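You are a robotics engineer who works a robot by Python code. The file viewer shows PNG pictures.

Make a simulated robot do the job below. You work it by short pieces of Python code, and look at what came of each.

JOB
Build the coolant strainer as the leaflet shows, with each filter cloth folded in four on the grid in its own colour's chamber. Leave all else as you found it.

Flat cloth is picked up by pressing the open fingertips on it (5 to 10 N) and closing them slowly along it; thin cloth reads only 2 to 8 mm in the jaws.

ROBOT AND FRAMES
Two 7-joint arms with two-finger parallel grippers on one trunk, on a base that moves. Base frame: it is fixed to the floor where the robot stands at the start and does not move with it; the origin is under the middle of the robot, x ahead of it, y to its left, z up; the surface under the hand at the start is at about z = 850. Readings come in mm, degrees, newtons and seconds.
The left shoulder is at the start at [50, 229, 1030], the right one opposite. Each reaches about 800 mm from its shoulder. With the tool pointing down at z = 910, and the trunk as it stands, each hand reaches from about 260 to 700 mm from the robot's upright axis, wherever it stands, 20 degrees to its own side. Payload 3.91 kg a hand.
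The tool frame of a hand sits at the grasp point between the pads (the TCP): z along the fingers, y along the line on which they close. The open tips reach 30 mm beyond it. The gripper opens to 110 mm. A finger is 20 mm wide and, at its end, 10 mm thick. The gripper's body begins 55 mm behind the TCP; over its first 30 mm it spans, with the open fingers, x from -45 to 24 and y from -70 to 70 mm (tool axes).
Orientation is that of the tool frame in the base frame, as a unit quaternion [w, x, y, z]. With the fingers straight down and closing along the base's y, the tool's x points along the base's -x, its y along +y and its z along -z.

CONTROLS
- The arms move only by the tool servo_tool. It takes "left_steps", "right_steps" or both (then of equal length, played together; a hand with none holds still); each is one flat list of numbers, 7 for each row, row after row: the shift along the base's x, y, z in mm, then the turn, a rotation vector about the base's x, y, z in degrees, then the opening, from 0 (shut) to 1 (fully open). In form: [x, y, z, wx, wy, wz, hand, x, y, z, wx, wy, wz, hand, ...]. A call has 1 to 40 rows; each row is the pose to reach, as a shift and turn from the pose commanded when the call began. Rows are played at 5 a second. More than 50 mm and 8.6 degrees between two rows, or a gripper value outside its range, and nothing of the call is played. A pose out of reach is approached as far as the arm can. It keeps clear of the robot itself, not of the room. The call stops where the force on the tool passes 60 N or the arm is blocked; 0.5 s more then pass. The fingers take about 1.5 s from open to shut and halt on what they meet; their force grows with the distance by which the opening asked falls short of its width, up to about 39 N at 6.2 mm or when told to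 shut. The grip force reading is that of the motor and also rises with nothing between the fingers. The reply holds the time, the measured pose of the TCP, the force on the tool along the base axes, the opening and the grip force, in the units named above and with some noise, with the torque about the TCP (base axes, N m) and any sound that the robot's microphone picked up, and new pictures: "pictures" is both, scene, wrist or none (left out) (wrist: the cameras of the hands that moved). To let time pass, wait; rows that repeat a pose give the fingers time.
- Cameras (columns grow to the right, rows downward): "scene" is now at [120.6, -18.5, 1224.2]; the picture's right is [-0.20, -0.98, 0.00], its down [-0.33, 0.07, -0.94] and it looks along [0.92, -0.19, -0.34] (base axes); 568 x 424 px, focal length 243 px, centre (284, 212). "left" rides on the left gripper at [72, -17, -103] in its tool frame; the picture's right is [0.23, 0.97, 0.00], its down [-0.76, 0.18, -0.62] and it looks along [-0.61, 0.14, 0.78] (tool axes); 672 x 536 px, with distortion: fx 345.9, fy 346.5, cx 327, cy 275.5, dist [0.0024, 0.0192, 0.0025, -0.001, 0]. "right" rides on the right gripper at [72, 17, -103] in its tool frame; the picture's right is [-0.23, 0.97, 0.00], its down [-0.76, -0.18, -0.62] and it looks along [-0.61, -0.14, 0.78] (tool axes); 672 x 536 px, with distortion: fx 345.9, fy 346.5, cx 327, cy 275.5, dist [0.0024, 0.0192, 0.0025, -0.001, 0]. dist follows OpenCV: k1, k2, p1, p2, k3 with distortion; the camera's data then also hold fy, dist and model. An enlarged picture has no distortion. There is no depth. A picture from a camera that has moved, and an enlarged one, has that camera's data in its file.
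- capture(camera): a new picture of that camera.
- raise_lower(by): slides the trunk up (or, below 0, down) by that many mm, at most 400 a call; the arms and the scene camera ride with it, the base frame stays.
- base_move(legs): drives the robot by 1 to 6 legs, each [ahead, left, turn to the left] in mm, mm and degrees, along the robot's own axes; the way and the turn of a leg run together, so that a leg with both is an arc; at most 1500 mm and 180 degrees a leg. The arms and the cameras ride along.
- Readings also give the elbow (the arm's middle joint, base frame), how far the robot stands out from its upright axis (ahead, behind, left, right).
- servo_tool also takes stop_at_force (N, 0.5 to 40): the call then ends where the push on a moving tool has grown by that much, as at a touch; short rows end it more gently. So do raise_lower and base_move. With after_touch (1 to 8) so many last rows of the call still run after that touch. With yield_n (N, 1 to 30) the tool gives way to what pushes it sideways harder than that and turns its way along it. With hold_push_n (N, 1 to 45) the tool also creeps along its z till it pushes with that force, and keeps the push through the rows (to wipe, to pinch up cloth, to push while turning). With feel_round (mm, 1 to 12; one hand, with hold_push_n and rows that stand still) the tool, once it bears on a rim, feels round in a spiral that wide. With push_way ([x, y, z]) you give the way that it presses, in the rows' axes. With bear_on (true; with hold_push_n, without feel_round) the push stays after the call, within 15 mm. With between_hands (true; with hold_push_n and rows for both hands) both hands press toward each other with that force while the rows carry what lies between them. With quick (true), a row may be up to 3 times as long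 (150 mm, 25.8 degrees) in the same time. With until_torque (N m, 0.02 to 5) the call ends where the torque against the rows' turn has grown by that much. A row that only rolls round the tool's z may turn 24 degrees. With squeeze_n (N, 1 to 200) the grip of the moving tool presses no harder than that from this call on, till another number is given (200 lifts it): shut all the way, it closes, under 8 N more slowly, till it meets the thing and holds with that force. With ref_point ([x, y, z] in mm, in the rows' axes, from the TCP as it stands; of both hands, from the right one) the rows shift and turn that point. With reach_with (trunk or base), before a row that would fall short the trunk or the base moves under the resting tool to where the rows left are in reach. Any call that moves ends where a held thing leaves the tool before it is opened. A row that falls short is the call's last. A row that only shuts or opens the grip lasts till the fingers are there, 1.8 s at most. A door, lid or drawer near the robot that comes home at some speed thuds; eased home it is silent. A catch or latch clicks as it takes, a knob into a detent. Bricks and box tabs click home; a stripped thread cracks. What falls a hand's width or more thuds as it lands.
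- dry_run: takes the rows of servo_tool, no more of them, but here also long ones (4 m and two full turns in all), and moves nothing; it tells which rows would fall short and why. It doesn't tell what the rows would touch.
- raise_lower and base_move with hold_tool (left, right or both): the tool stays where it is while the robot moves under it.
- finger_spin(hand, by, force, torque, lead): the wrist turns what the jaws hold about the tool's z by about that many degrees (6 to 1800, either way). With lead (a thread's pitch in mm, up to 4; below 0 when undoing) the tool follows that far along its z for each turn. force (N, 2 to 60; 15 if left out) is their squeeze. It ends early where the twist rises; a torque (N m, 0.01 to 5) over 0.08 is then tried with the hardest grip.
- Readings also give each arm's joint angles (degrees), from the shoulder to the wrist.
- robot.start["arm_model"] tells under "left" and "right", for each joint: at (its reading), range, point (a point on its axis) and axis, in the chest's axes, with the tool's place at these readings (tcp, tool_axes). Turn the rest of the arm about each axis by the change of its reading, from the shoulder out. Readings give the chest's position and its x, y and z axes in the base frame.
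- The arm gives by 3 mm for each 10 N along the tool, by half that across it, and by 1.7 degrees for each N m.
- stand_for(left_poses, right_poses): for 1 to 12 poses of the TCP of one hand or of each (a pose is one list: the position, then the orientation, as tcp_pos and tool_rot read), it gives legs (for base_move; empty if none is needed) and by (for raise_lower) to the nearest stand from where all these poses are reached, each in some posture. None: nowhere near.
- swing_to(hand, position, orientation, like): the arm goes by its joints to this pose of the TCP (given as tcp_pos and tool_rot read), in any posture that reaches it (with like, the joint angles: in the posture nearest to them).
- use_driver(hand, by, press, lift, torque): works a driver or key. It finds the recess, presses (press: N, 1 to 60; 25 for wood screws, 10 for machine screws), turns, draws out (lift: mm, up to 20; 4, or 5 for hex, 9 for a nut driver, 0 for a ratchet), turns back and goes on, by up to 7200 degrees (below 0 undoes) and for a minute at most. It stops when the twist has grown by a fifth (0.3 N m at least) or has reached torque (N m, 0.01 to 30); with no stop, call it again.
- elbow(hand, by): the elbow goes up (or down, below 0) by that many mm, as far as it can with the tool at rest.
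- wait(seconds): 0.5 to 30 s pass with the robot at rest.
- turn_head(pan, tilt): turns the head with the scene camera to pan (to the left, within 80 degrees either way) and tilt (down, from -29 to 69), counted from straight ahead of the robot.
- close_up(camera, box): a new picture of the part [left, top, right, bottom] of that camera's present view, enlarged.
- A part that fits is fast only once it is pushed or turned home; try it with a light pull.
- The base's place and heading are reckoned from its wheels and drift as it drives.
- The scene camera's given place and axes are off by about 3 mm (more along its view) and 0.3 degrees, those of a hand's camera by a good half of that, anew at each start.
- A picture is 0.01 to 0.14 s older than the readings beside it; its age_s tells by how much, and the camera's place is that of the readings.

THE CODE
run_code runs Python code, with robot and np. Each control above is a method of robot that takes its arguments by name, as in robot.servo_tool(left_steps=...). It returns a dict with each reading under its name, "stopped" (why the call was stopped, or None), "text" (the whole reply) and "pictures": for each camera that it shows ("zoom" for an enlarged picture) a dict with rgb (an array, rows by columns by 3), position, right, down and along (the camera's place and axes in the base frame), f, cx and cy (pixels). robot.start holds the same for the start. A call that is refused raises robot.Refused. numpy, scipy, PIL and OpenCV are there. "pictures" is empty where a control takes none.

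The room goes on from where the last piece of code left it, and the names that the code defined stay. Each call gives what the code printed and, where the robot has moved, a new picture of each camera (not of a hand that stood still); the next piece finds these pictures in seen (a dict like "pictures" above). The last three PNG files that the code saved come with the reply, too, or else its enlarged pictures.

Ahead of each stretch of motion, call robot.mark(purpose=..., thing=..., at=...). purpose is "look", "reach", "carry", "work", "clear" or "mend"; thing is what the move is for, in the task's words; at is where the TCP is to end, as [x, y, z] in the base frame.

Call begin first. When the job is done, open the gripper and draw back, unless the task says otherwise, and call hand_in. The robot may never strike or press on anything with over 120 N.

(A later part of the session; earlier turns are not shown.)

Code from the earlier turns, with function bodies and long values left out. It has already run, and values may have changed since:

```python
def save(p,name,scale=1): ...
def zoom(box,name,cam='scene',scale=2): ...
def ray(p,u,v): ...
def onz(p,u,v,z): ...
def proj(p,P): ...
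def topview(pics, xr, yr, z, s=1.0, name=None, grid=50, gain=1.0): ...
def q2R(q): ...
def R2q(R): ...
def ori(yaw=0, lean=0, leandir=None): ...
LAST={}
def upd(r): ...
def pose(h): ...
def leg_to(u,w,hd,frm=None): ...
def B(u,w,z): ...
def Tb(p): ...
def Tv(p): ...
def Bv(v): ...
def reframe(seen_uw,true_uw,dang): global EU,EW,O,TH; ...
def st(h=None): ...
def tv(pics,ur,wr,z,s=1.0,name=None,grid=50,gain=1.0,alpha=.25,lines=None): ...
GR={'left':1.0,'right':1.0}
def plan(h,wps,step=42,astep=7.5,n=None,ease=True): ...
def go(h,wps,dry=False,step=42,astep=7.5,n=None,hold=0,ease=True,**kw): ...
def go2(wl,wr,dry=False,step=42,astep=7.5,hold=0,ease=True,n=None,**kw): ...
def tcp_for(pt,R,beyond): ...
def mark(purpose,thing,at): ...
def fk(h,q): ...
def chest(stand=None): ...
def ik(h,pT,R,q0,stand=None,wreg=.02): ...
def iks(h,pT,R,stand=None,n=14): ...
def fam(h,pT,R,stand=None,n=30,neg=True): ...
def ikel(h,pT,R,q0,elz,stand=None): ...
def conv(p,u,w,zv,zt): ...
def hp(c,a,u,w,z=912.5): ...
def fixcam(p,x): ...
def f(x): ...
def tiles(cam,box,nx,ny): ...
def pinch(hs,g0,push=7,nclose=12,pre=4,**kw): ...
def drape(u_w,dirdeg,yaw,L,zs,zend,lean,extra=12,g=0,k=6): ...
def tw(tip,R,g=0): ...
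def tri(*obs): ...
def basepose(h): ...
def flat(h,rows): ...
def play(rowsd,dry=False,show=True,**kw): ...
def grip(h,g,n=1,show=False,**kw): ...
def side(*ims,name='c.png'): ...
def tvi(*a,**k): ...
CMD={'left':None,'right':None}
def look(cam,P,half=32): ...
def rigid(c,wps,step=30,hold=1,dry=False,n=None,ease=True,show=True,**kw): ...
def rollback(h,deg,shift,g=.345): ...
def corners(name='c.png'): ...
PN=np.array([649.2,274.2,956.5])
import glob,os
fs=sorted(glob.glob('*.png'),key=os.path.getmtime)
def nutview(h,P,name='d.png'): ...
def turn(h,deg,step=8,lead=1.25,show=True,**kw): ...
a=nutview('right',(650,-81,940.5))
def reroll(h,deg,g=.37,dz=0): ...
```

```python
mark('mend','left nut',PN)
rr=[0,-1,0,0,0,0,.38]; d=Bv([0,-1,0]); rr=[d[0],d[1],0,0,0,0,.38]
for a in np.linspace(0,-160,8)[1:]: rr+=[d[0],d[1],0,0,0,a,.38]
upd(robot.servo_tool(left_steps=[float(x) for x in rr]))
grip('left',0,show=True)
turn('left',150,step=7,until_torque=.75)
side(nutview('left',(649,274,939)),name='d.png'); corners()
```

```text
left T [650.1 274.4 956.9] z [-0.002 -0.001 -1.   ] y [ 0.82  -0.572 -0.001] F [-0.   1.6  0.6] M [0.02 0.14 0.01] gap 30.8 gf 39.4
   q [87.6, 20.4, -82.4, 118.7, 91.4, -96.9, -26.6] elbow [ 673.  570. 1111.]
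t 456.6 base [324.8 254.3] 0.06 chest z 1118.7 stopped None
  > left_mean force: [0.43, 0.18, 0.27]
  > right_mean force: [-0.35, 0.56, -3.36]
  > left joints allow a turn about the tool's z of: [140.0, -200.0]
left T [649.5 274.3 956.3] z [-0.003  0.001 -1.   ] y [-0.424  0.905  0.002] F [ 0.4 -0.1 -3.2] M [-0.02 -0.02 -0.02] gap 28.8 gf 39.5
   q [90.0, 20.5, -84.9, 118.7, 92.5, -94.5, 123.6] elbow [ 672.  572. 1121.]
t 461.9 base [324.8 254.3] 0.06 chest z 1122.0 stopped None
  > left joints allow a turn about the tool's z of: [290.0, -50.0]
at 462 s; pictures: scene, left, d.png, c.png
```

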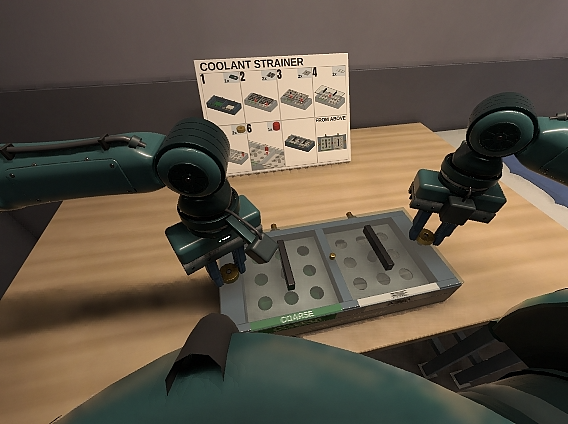

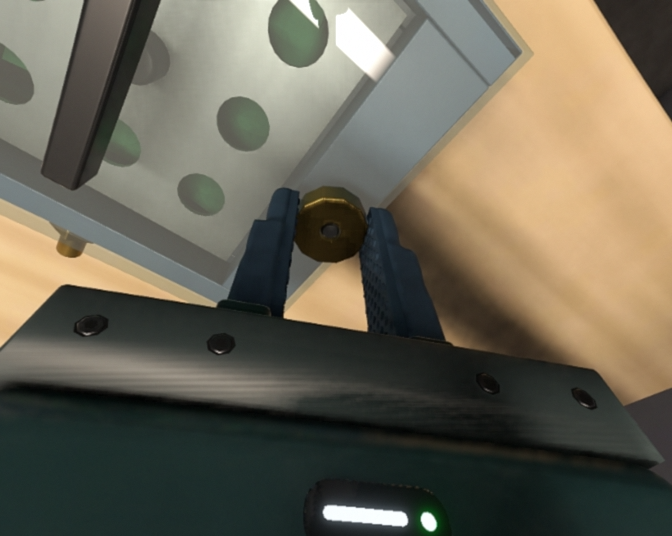

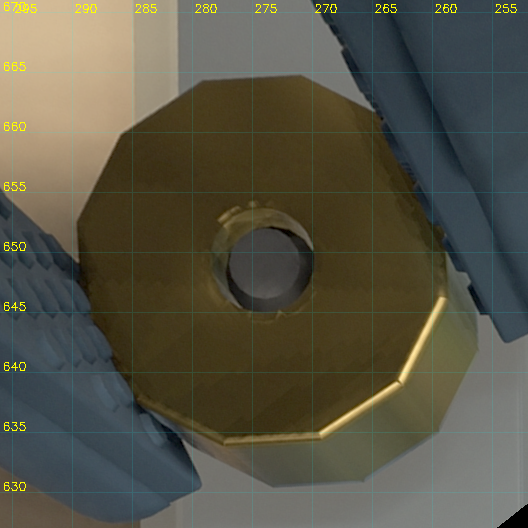

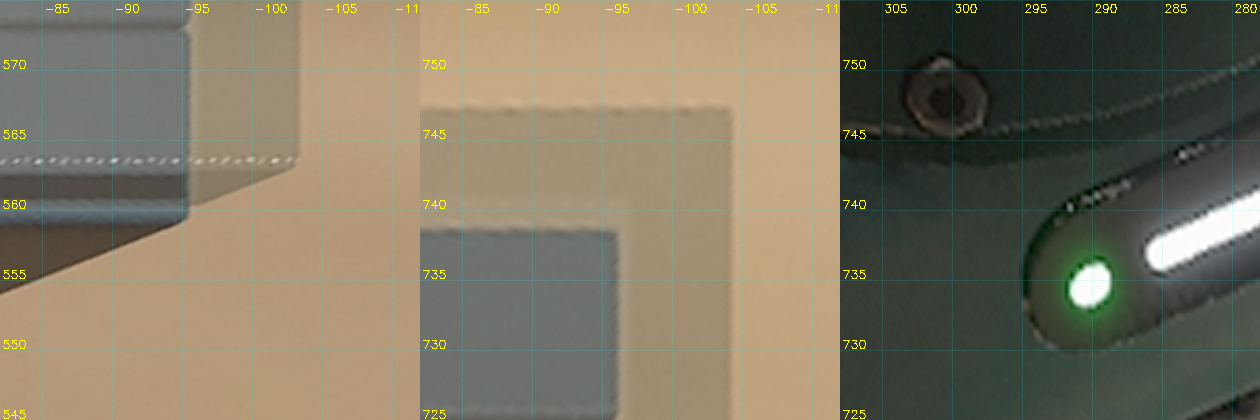

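```python
mark('work','right nut',(650,-79.5,955))
tot=0
for i in range(5):
    q0=LAST['right_joint angles'][6]; y0=pose('right')[1]
    deg=min(258,155-q0)
    r=turn('right',-deg,step=20 if tot<700 else 10,until_torque=.12,show=False)
    tot+=LAST['right_joint angles'][6]-q0
    print(i,round(tot),'z',pose('right')[0][2],'F',LAST['right_force'],'M',LAST['right_moment'],r['stopped'])
    if r['stopped'] or tot>1150: break
    reroll('right',258); grip('right',0)
st('right')
side(nutview('right',(650,-80,939)),name='d.png'); corners()
```

```text
0 258 z 957.0 F [-0.9, 0.1, 0.6] M [-0.04, -0.01, 0.02] None
1 515 z 956.9 F [0.5, 0.8, 0.1] M [-0.01, 0.01, 0.02] None
2 752 z 955.7 F [-0.1, 0.0, 0.6] M [0.12, -0.05, -0.06] stopped in row 16 (right hand): the torque grew by the amount asked; the commanded pose is now the measured one
right T [651.4 -79.7 955.7] z [-0.002  0.011 -1.   ] y [ 0.999  0.05  -0.002] F [-0.1 -0.   0.6] M [ 0.13 -0.01 -0.06] gap 30.9 gf 38.6
   q [42.6, 79.4, -33.3, 129.3, 90.6, -102.2, 132.9] elbow [ 436. -278. 1081.]
t 480.4 base [324.8 254.3] 0.06 chest z 1119.7 stopped stopped in row 16 (right hand): the torque grew by the amount asked; the commanded pose is now the measured one
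  > right joints allow a turn about the tool's z of: [30.0, -300.0]
  > stopped in row 16 (right hand): the torque grew by the amount asked; the commanded pose is now the measured one
at 480 s; pictures: scene, right, d.png, c.png
```

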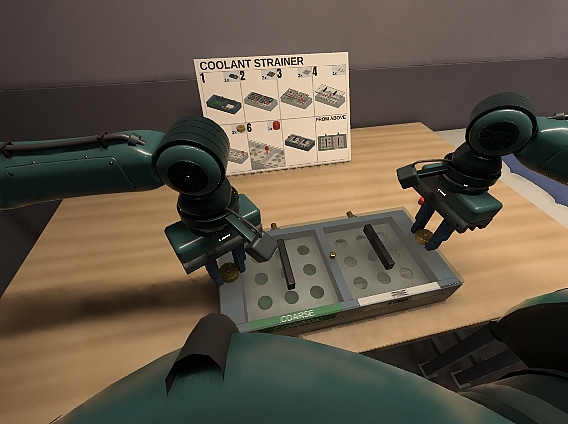

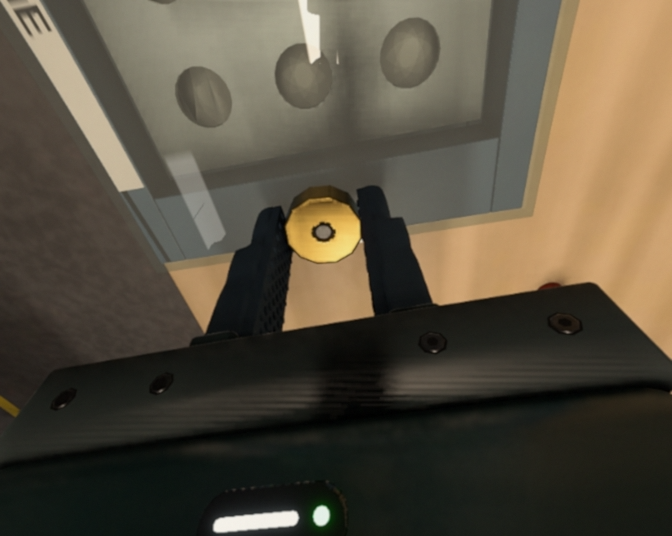

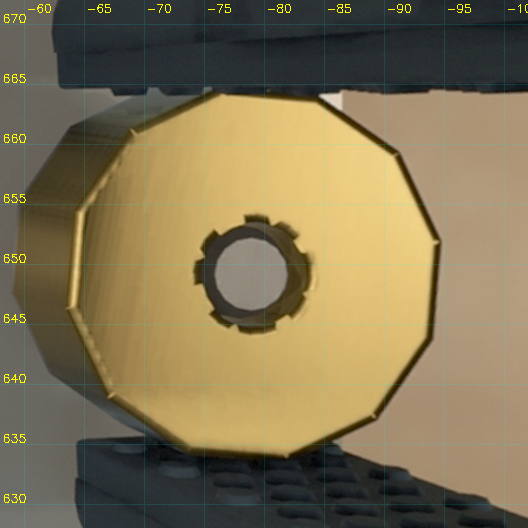

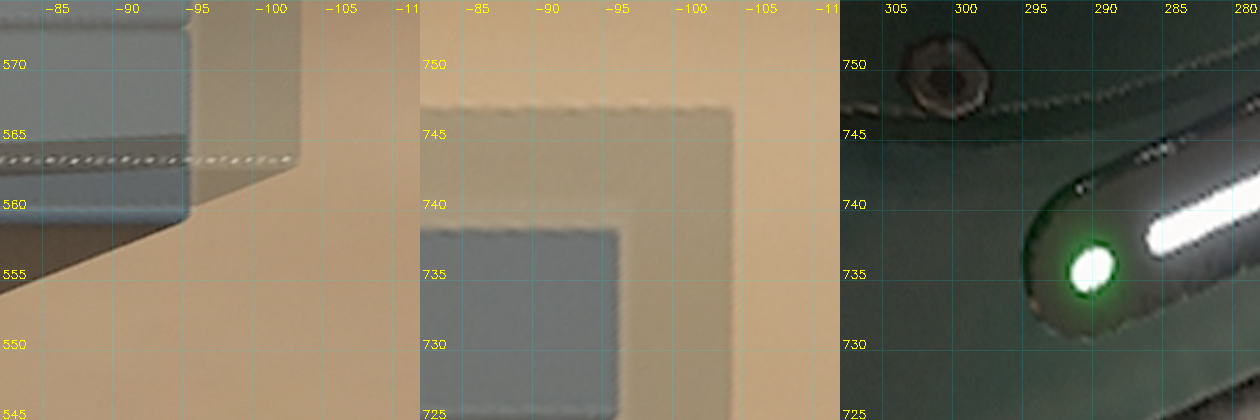

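```python
def tighten(h,tq,maxdeg=170,step=4):
    q0=LAST[h+'_joint angles'][6]; room=(q0+160) if h=='left' else (160-q0)
    if room<70: reroll(h,170); grip(h,0); q0=LAST[h+'_joint angles'][6]; room=(q0+160) if h=='left' else (160-q0)
    m0=LAST[h+'_moment'][2]
    r=turn(h,-min(maxdeg,room,step*37),step=step,until_torque=tq,show=False)
    print(h,'turned',round(abs(LAST[h+'_joint angles'][6]-q0)),'Mz0',m0,'M',LAST[h+'_moment'],'F',LAST[h+'_force'],'z',pose(h)[0][2],r['stopped'], [l for l in r['text'].split('\n') if 'sound' in l or 'heard' in l])
    return r
mark('work','left nut',PN)
tighten('left',.13,step=4.5)
mark('work','right nut',(650,-79.5,955))
tighten('right',.3,step=4)
mark('work','left nut',PN)
tighten('left',.3,step=3)
side(nutview('left',(649,274,938.8)),nutview('right',(650,-80,938.8)),name='d.png'); corners()
```

```text
left turned 31 Mz0 0.01 M [0.04, 0.0, -0.1] F [0.2, 0.1, -0.2] z 956.2 stopped in row 8 (left hand): the torque grew by the amount asked; the commanded pose is now the measured one []
right turned 14 Mz0 -0.1 M [0.05, -0.07, -0.18] F [0.0, 0.8, 0.4] z 955.1 stopped in row 5 (right hand): the torque grew by the amount asked; the commanded pose is now the measured one []
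left turned 10 Mz0 0.01 M [-0.07, 0.09, -0.16] F [0.8, 1.2, 0.1] z 956.2 stopped in row 5 (left hand): the torque grew by the amount asked; the commanded pose is now the measured one []
at 490 s; pictures: scene, right, left, d.png, c.png
```

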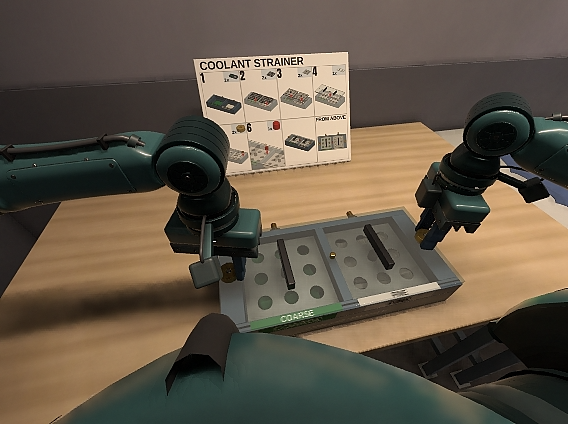

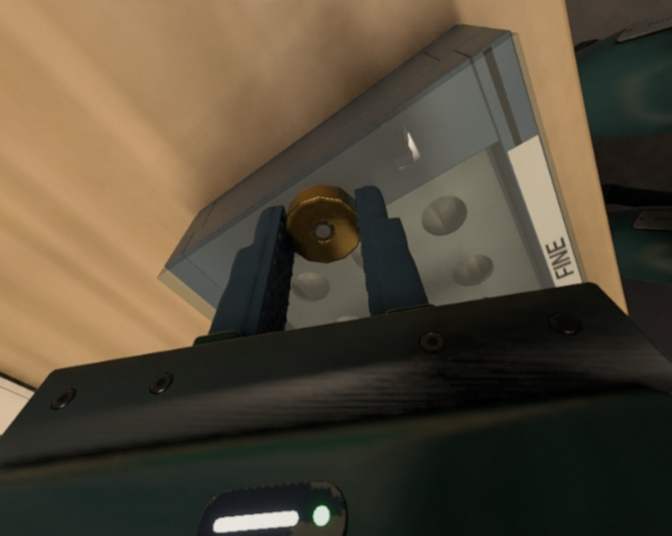

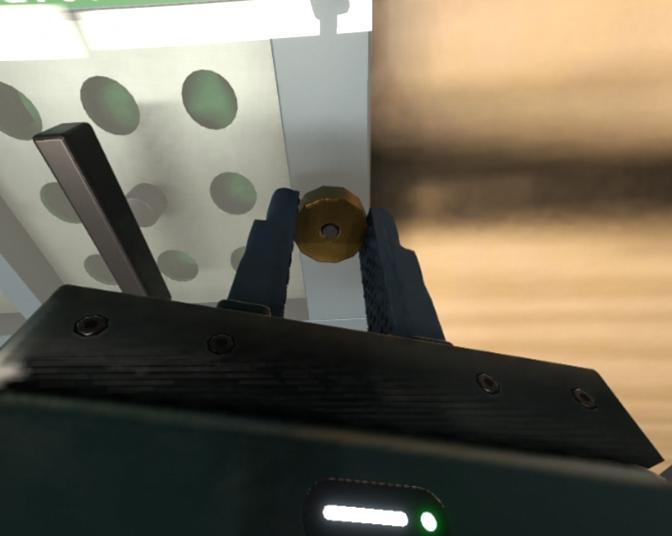

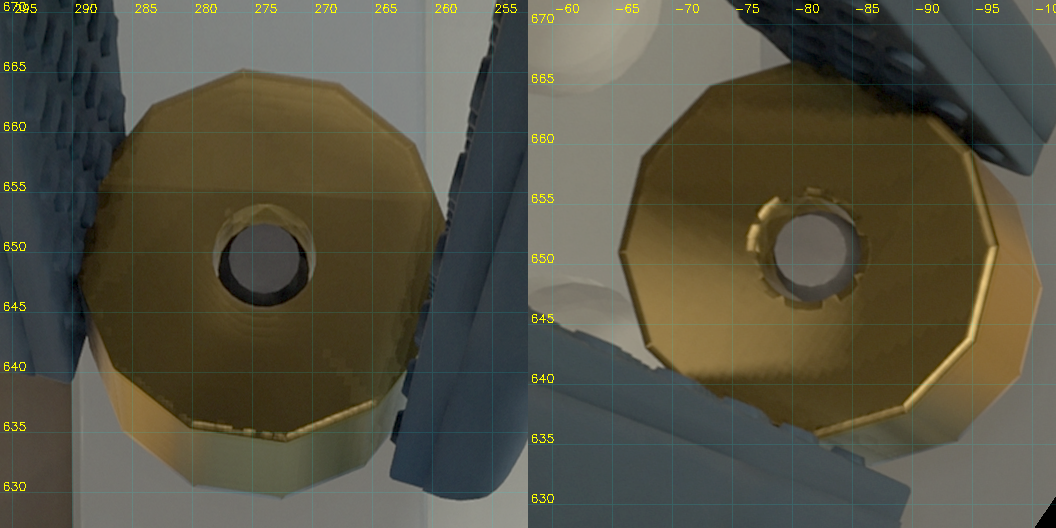

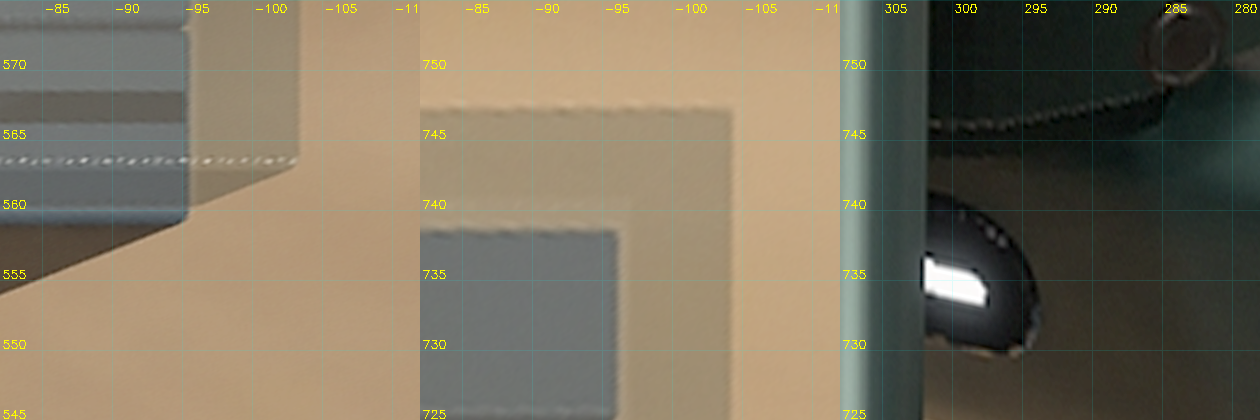

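```python
mark('work','right nut',(650,-79.5,955))
tighten('right',.5,step=2,maxdeg=50)
mark('work','left nut',PN)
tighten('left',.5,step=2,maxdeg=50)
side(nutview('left',(649,274,938.8)),nutview('right',(650,-80,938.8)),name='d.png'); corners()
Zc=look('scene',(803,-215,858),14)
save(Zc,'s.png',1.5)
print(Tb(onz(Zc,284,212,858)))
tv([Zc],(780,850),(-260,-190),850,10,'e.png',grid=5,gain=1.2,alpha=.15);
```

```text
right turned 9 Mz0 -0.04 M [0.06, 0.03, 0.01] F [0.7, -0.7, 0.1] z 955.1 stopped in row 5 (right hand): the torque grew by the amount asked; the commanded pose is now the measured one []
left turned 9 Mz0 -0.05 M [0.04, -0.02, -0.1] F [-0.1, -0.4, 0.2] z 956.1 stopped in row 5 (left hand): the torque grew by the amount asked; the commanded pose is now the measured one []
[ 804.22972841 -214.51513322  858.        ]
at 495 s; pictures: scene, right, left, c.png, s.png, e.png
```

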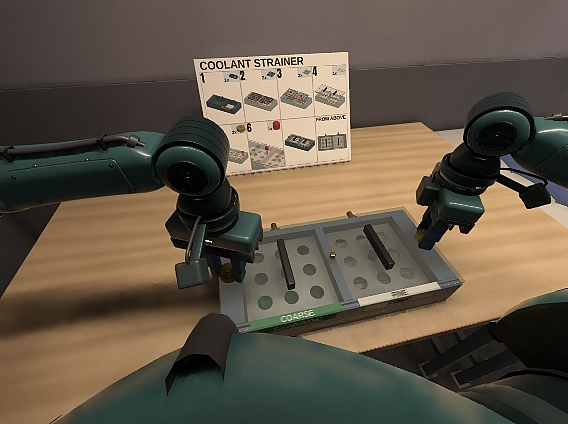

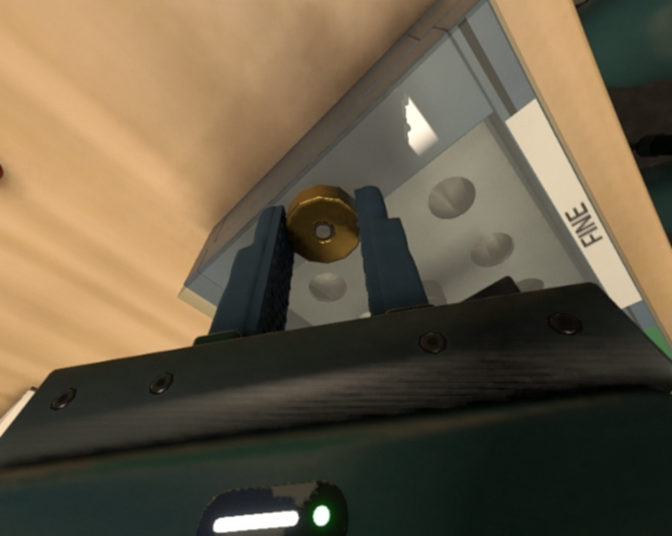

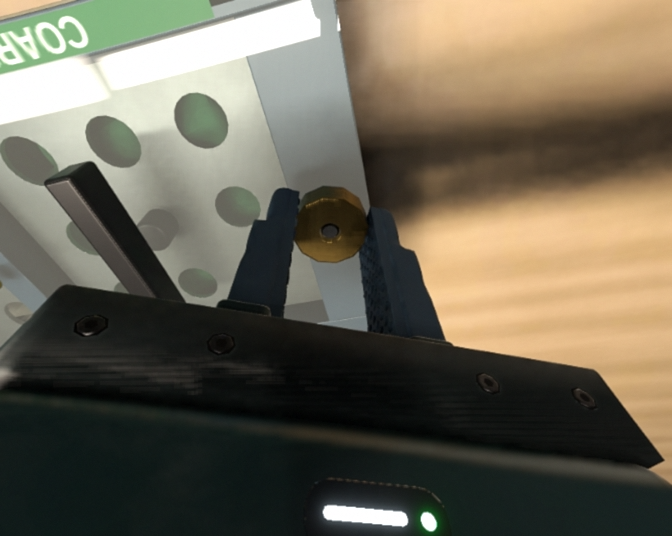

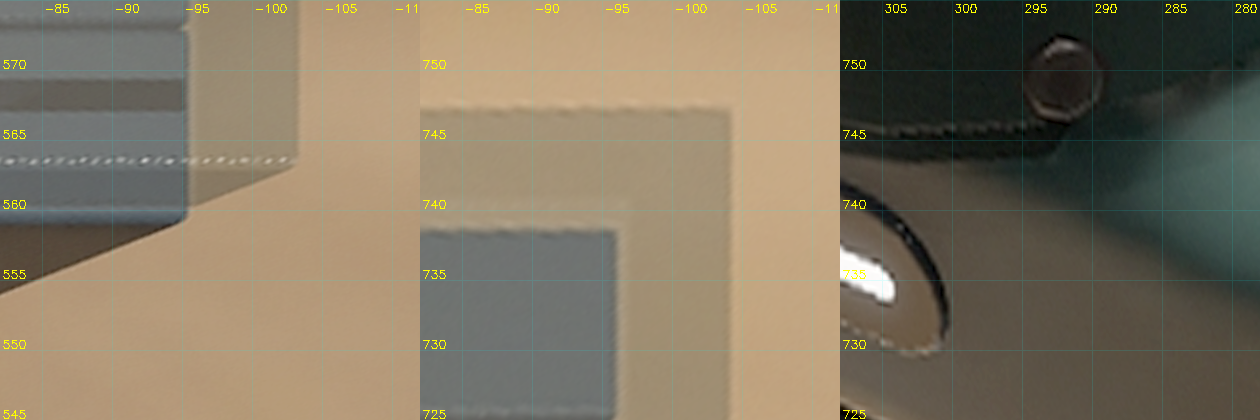

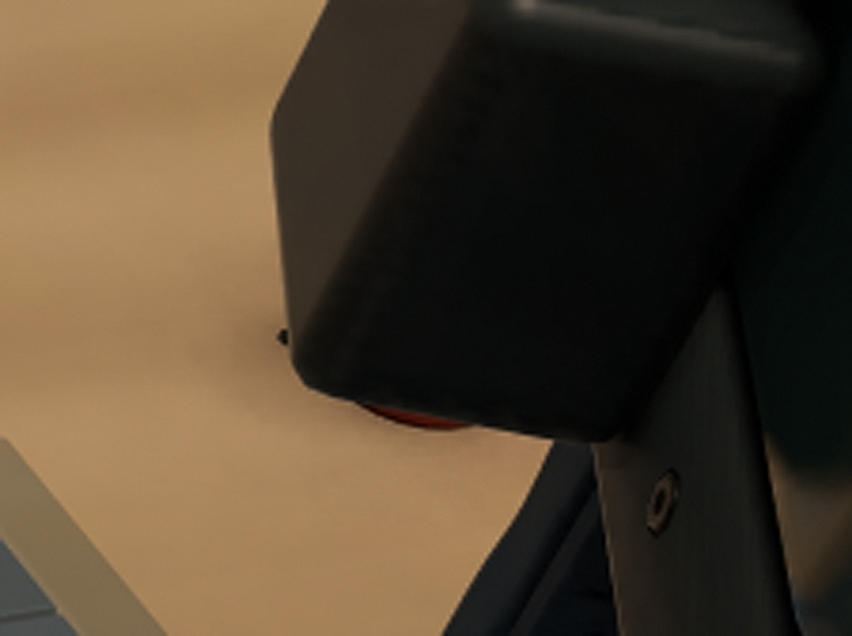

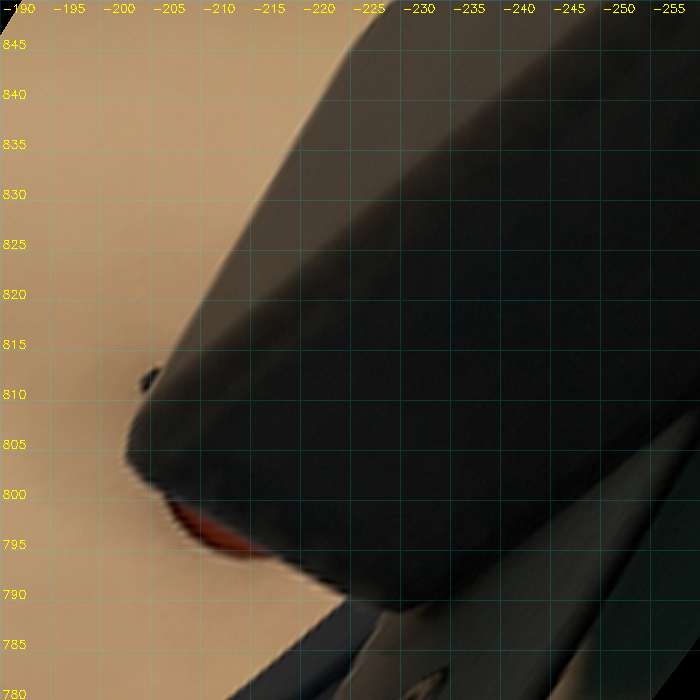

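```python
mark('clear','nuts',(620,470,1010))
grip(['left','right'],.42); CMD={'left':None,'right':None}
pl,Rl=pose('left'); pr,Rr=pose('right'); pl=Tb(pl); pr=Tb(pr)
PC=np.array([804,-215,884.]); Rc_=ori(30)
wl=[(pl+[0,2,35],Rl,.45),((620,470,1010),ori(-30),1)]
wr=[(pr+[1,-1,35],Rr,.42),((770,-185,975),ori(38),.36),(PC+[0,0,32],Rc_,.36)]
r=go2(wl,wr,dry=True)
if 'every row' in r['text']:
    mark('reach','red cap',PC)
    go2(wl,wr,step=32,hold=1)
    Z=look('right',(804,-215,860),55)
    side(tvi([Z],(784,824),(-235,-195),850,13,grid=5,gain=1.2,alpha=.15),tvi([Z],(784,824),(-235,-195),866,13,grid=5,gain=1.2,alpha=.15)); print(Tb(Z['position']))
    zoom([205,200,480,340],'s.png')
```

```text
DRY every row is in reach
left T [ 618.7  468.7 1009.8] z [-0.    -0.004 -1.   ] y [ 0.501  0.865 -0.004] F [ 0.9 -0.  -0.1] M [-0.05 -0.01  0.01] gap 109.8 gf 0.0
   q [89.0, 62.2, -68.8, 138.0, 105.1, -103.5, 47.7] elbow [ 539.  747. 1125.]
right T [ 806.6 -215.3  917.2] z [ 0.     0.004 -1.   ] y [-0.497  0.867  0.004] F [-0.1 -0.3  0.7] M [-0.   -0.02  0.01] gap 39.3 gf 0.1
   q [58.0, 63.1, -45.9, 79.8, 73.6, -101.8, -20.5] elbow [ 510. -243. 1047.]
t 498.0 base [324.8 254.2] 0.06 chest z 1120.1 stopped None
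  > left joints allow a turn about the tool's z of: [220.0, -120.0]
  > right joints allow a turn about the tool's z of: [200.0, -150.0]
[ 735.0145318  -236.39689591 1019.7       ]
at 498 s; pictures: scene, right, left, c.png, s.png
```

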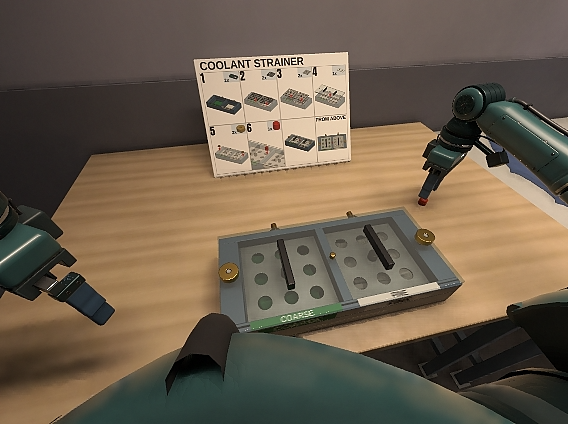

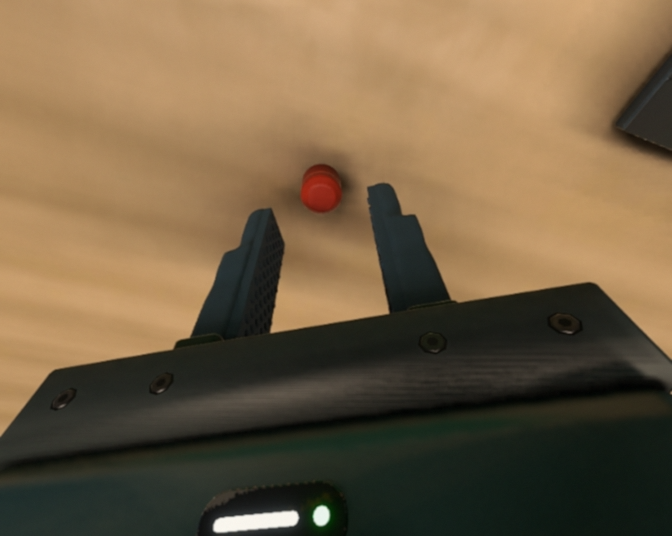

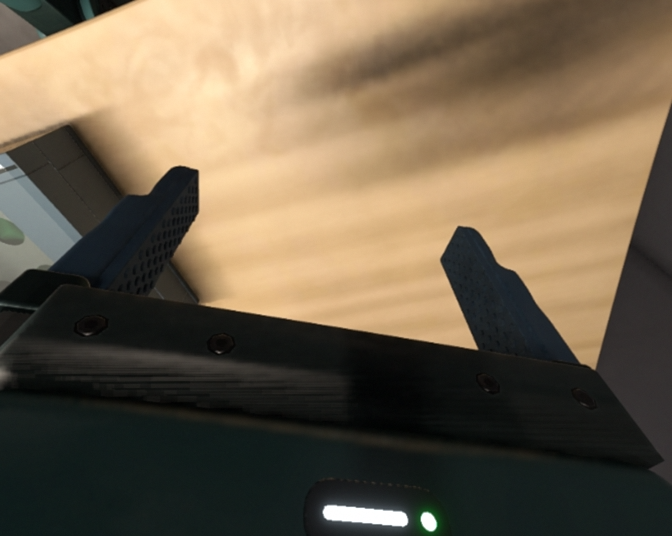

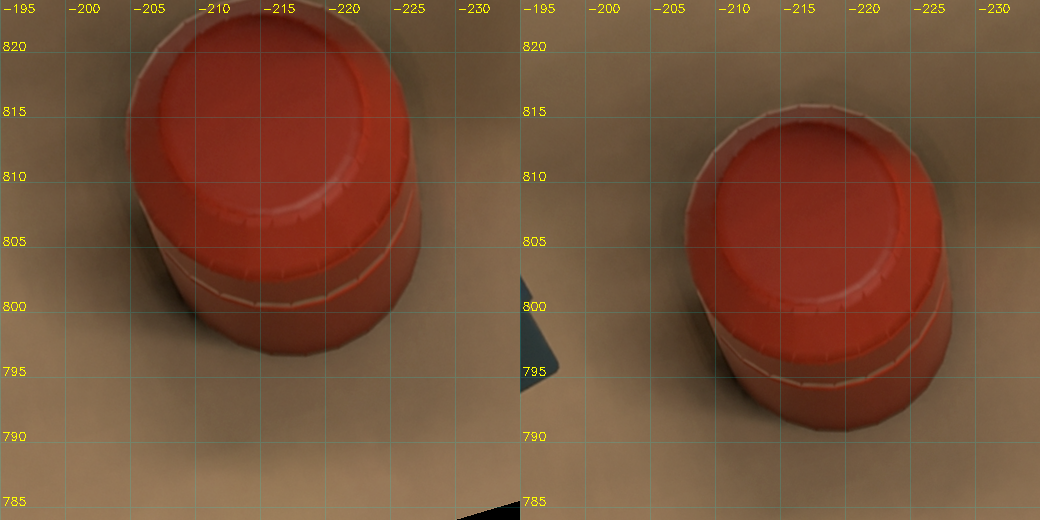

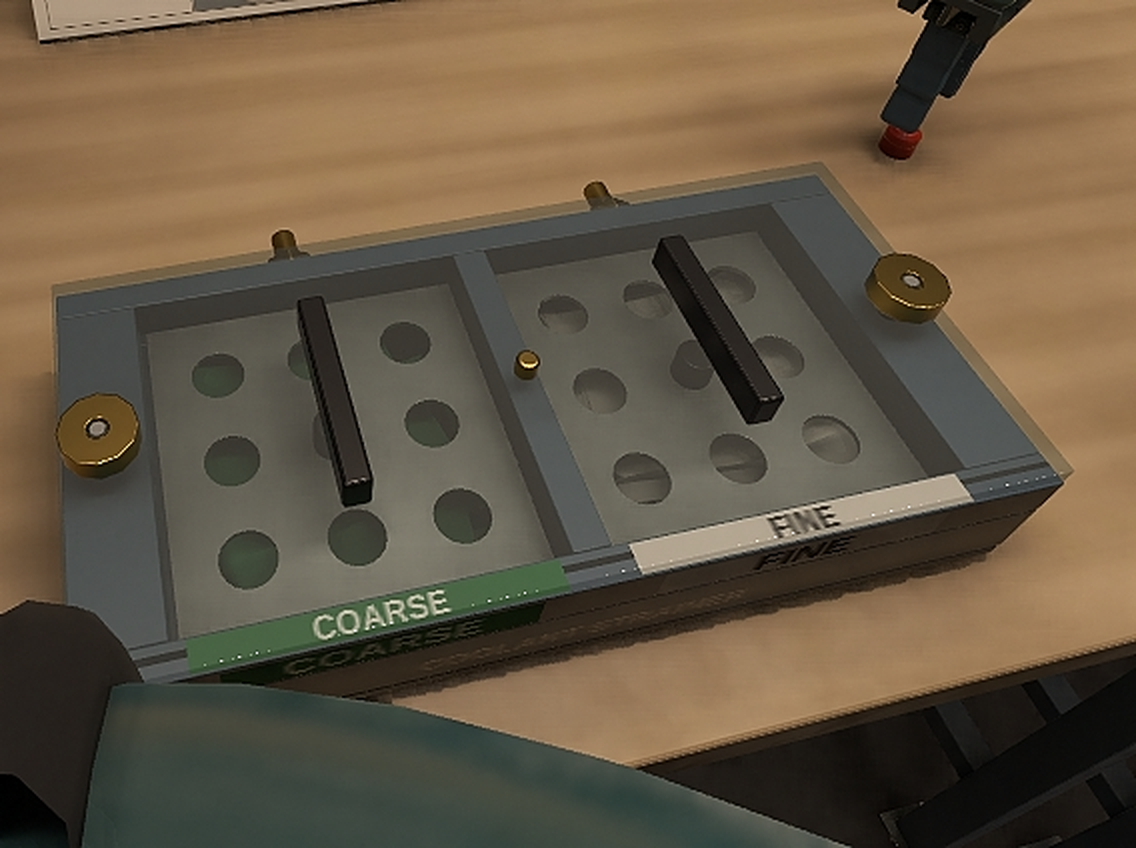

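```python
print(st('right'))
r=robot.capture(camera='right')
from PIL import Image
Image.fromarray(r['pictures']['right']['rgb']).save('r0.png')
r2=robot.capture(camera='scene')
Image.fromarray(r2['pictures']['scene']['rgb']).save('s0.png')
```

```text
right T [ 806.6 -215.3  917.2] z [ 0.     0.004 -1.   ] y [-0.497  0.867  0.004] F [-0.1 -0.3  0.7] M [-0.   -0.02  0.01] gap 39.3 gf 0.1
   q [58.0, 63.1, -45.9, 79.8, 73.6, -101.8, -20.5] elbow [ 510. -243. 1047.]
t 498.0 base [324.8 254.2] 0.06 chest z 1120.1 stopped None
  > left joints allow a turn about the tool's z of: [220.0, -120.0]
  > right joints allow a turn about the tool's z of: [200.0, -150.0]
None
at 498 s; pictures: r0.png, s0.png
```

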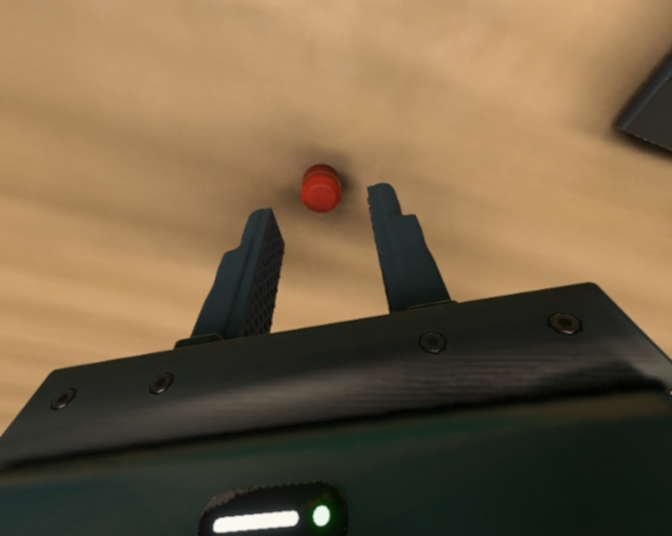

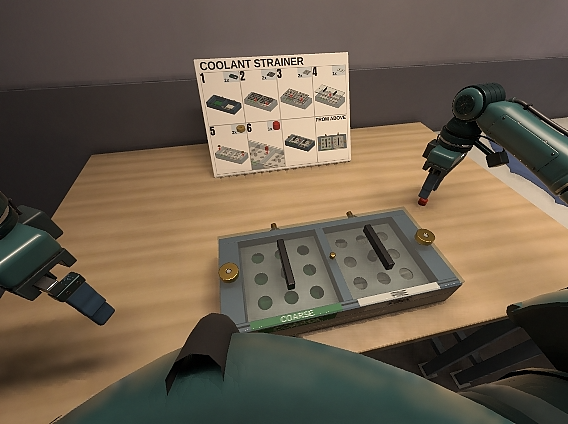

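```python
z=zoom([205,115,360,180],'l6.png',scale=2)
c=look('right',(805.6,-215.7,860),45); save(c,'cap.png',1)
n=look('scene',(650.3,98,926),36); save(n,'nip.png',2)
```

```text
at 498 s; pictures: l6.png, cap.png, nip.png
```

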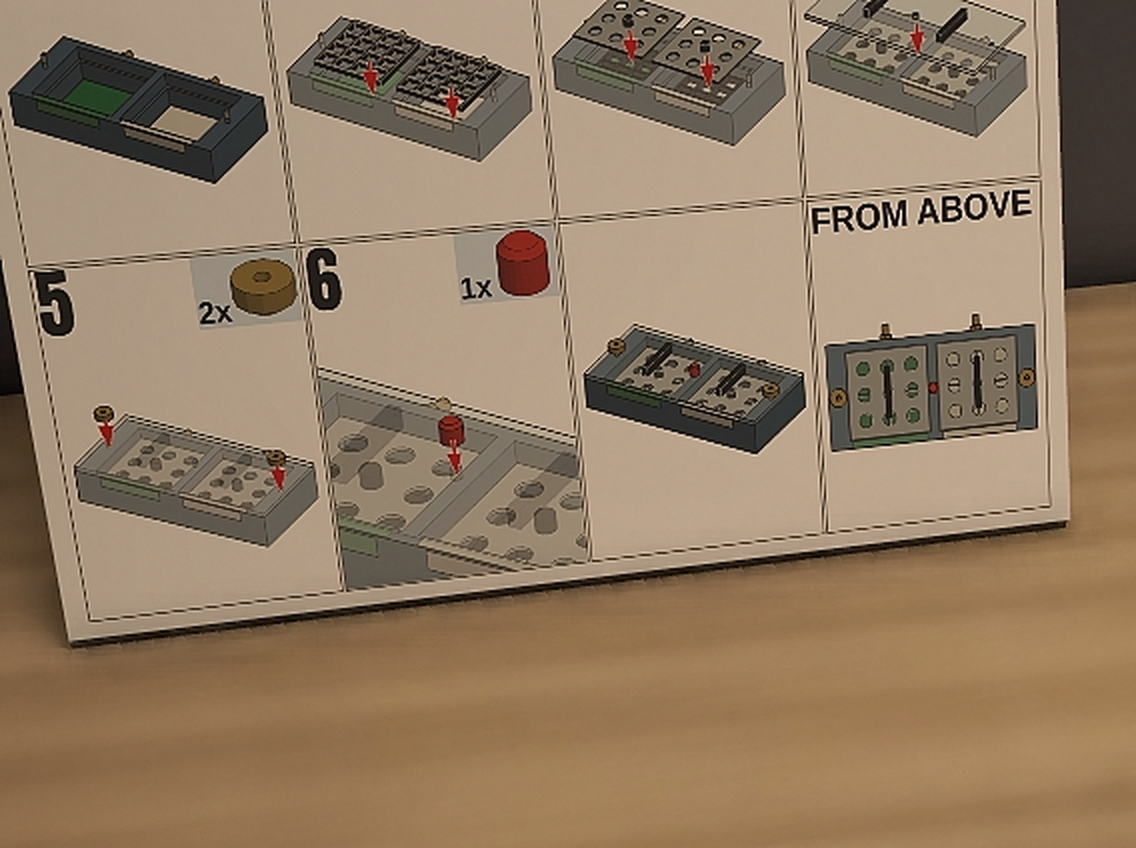

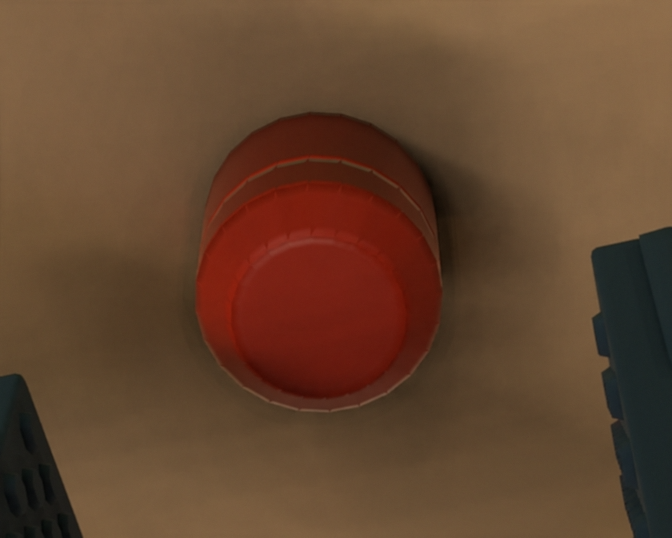

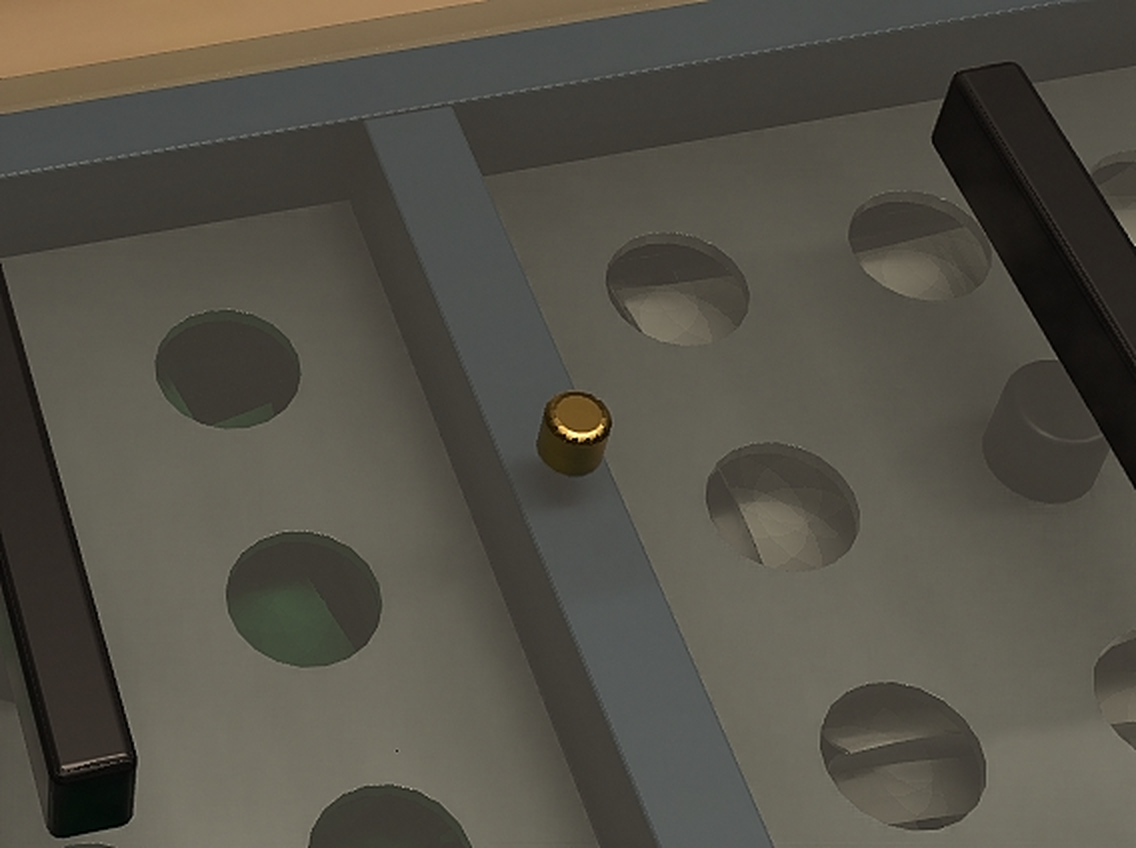

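```python
z=zoom([195,55,280,120],'l1.png',scale=2)
z=zoom([272,50,357,115],'l2.png',scale=2)
```

```text
at 498 s; pictures: l1.png, l2.png
```

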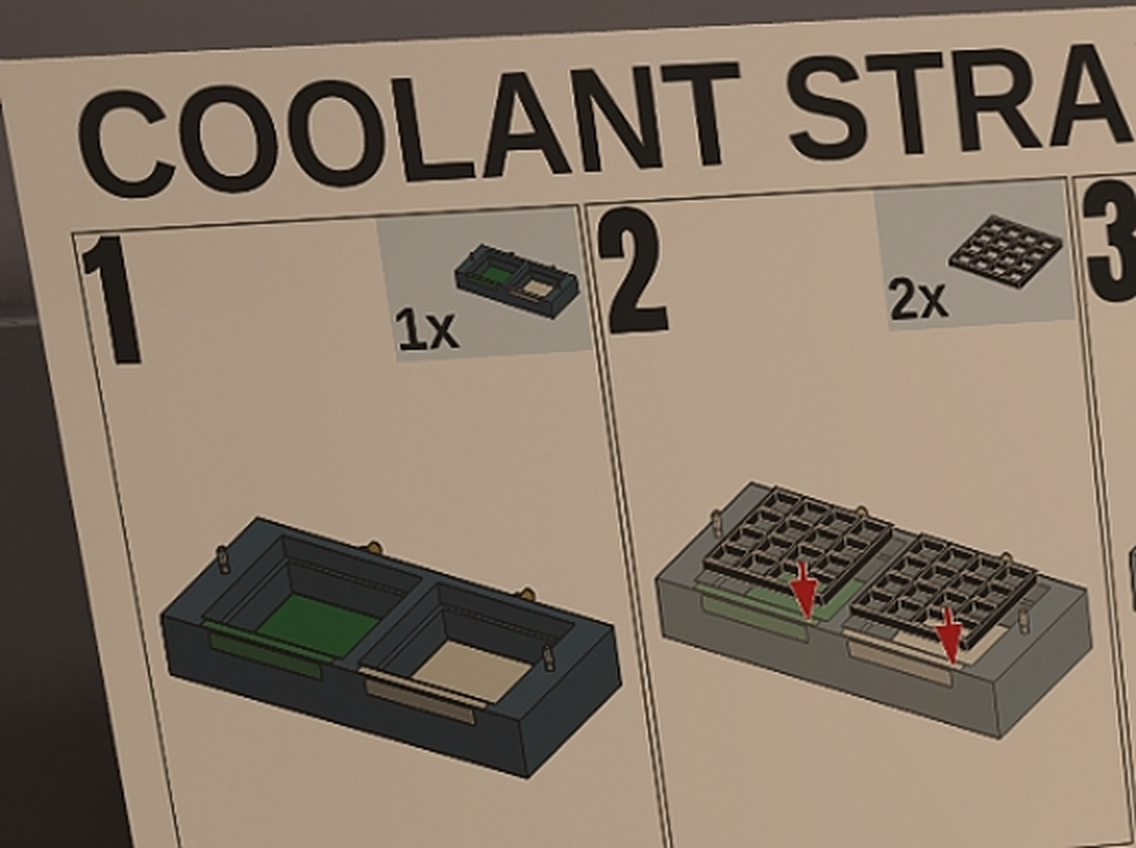

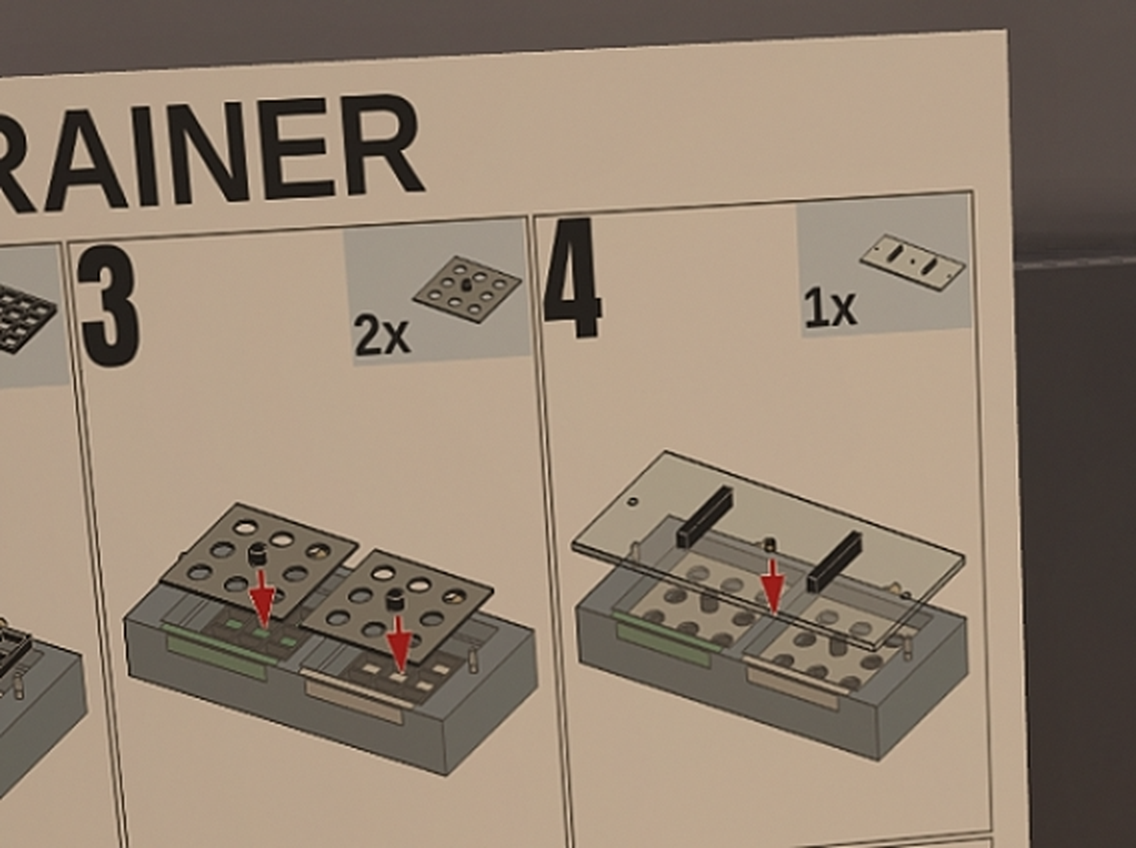

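```python
P=(805.6,-215.7,884.5)
mark('reach','red cap',P)
r=go('right',[(P,Rc_,.33)],step=20,show=False)
r=grip('right',0,n=1,squeeze_n=35); st('right')
c=look('right',(805.6,-215.7,860),60); save(c,'cap.png',1)
n=look('scene',(805.6,-215.7,865),36); save(n,'nip.png',2)
```

```text
right T [ 805.7 -215.5  883.6] z [ 0.     0.004 -1.   ] y [-0.497  0.867  0.004] F [-0.9 -0.3 -0.6] M [-0.02  0.    0.01] gap 19.2 gf 31.3
   q [54.5, 62.6, -46.5, 78.9, 72.7, -97.6, -20.9] elbow [ 511. -241. 1044.]
t 500.0 base [324.8 254.2] 0.06 chest z 1120.1 stopped None
  > left_mean force: [-0.05, -0.09, 0.1]
  > right_mean force: [0.12, 0.13, 0.09]
  > right joints allow a turn about the tool's z of: [200.0, -150.0]
at 500 s; pictures: scene, right, cap.png, nip.png
```

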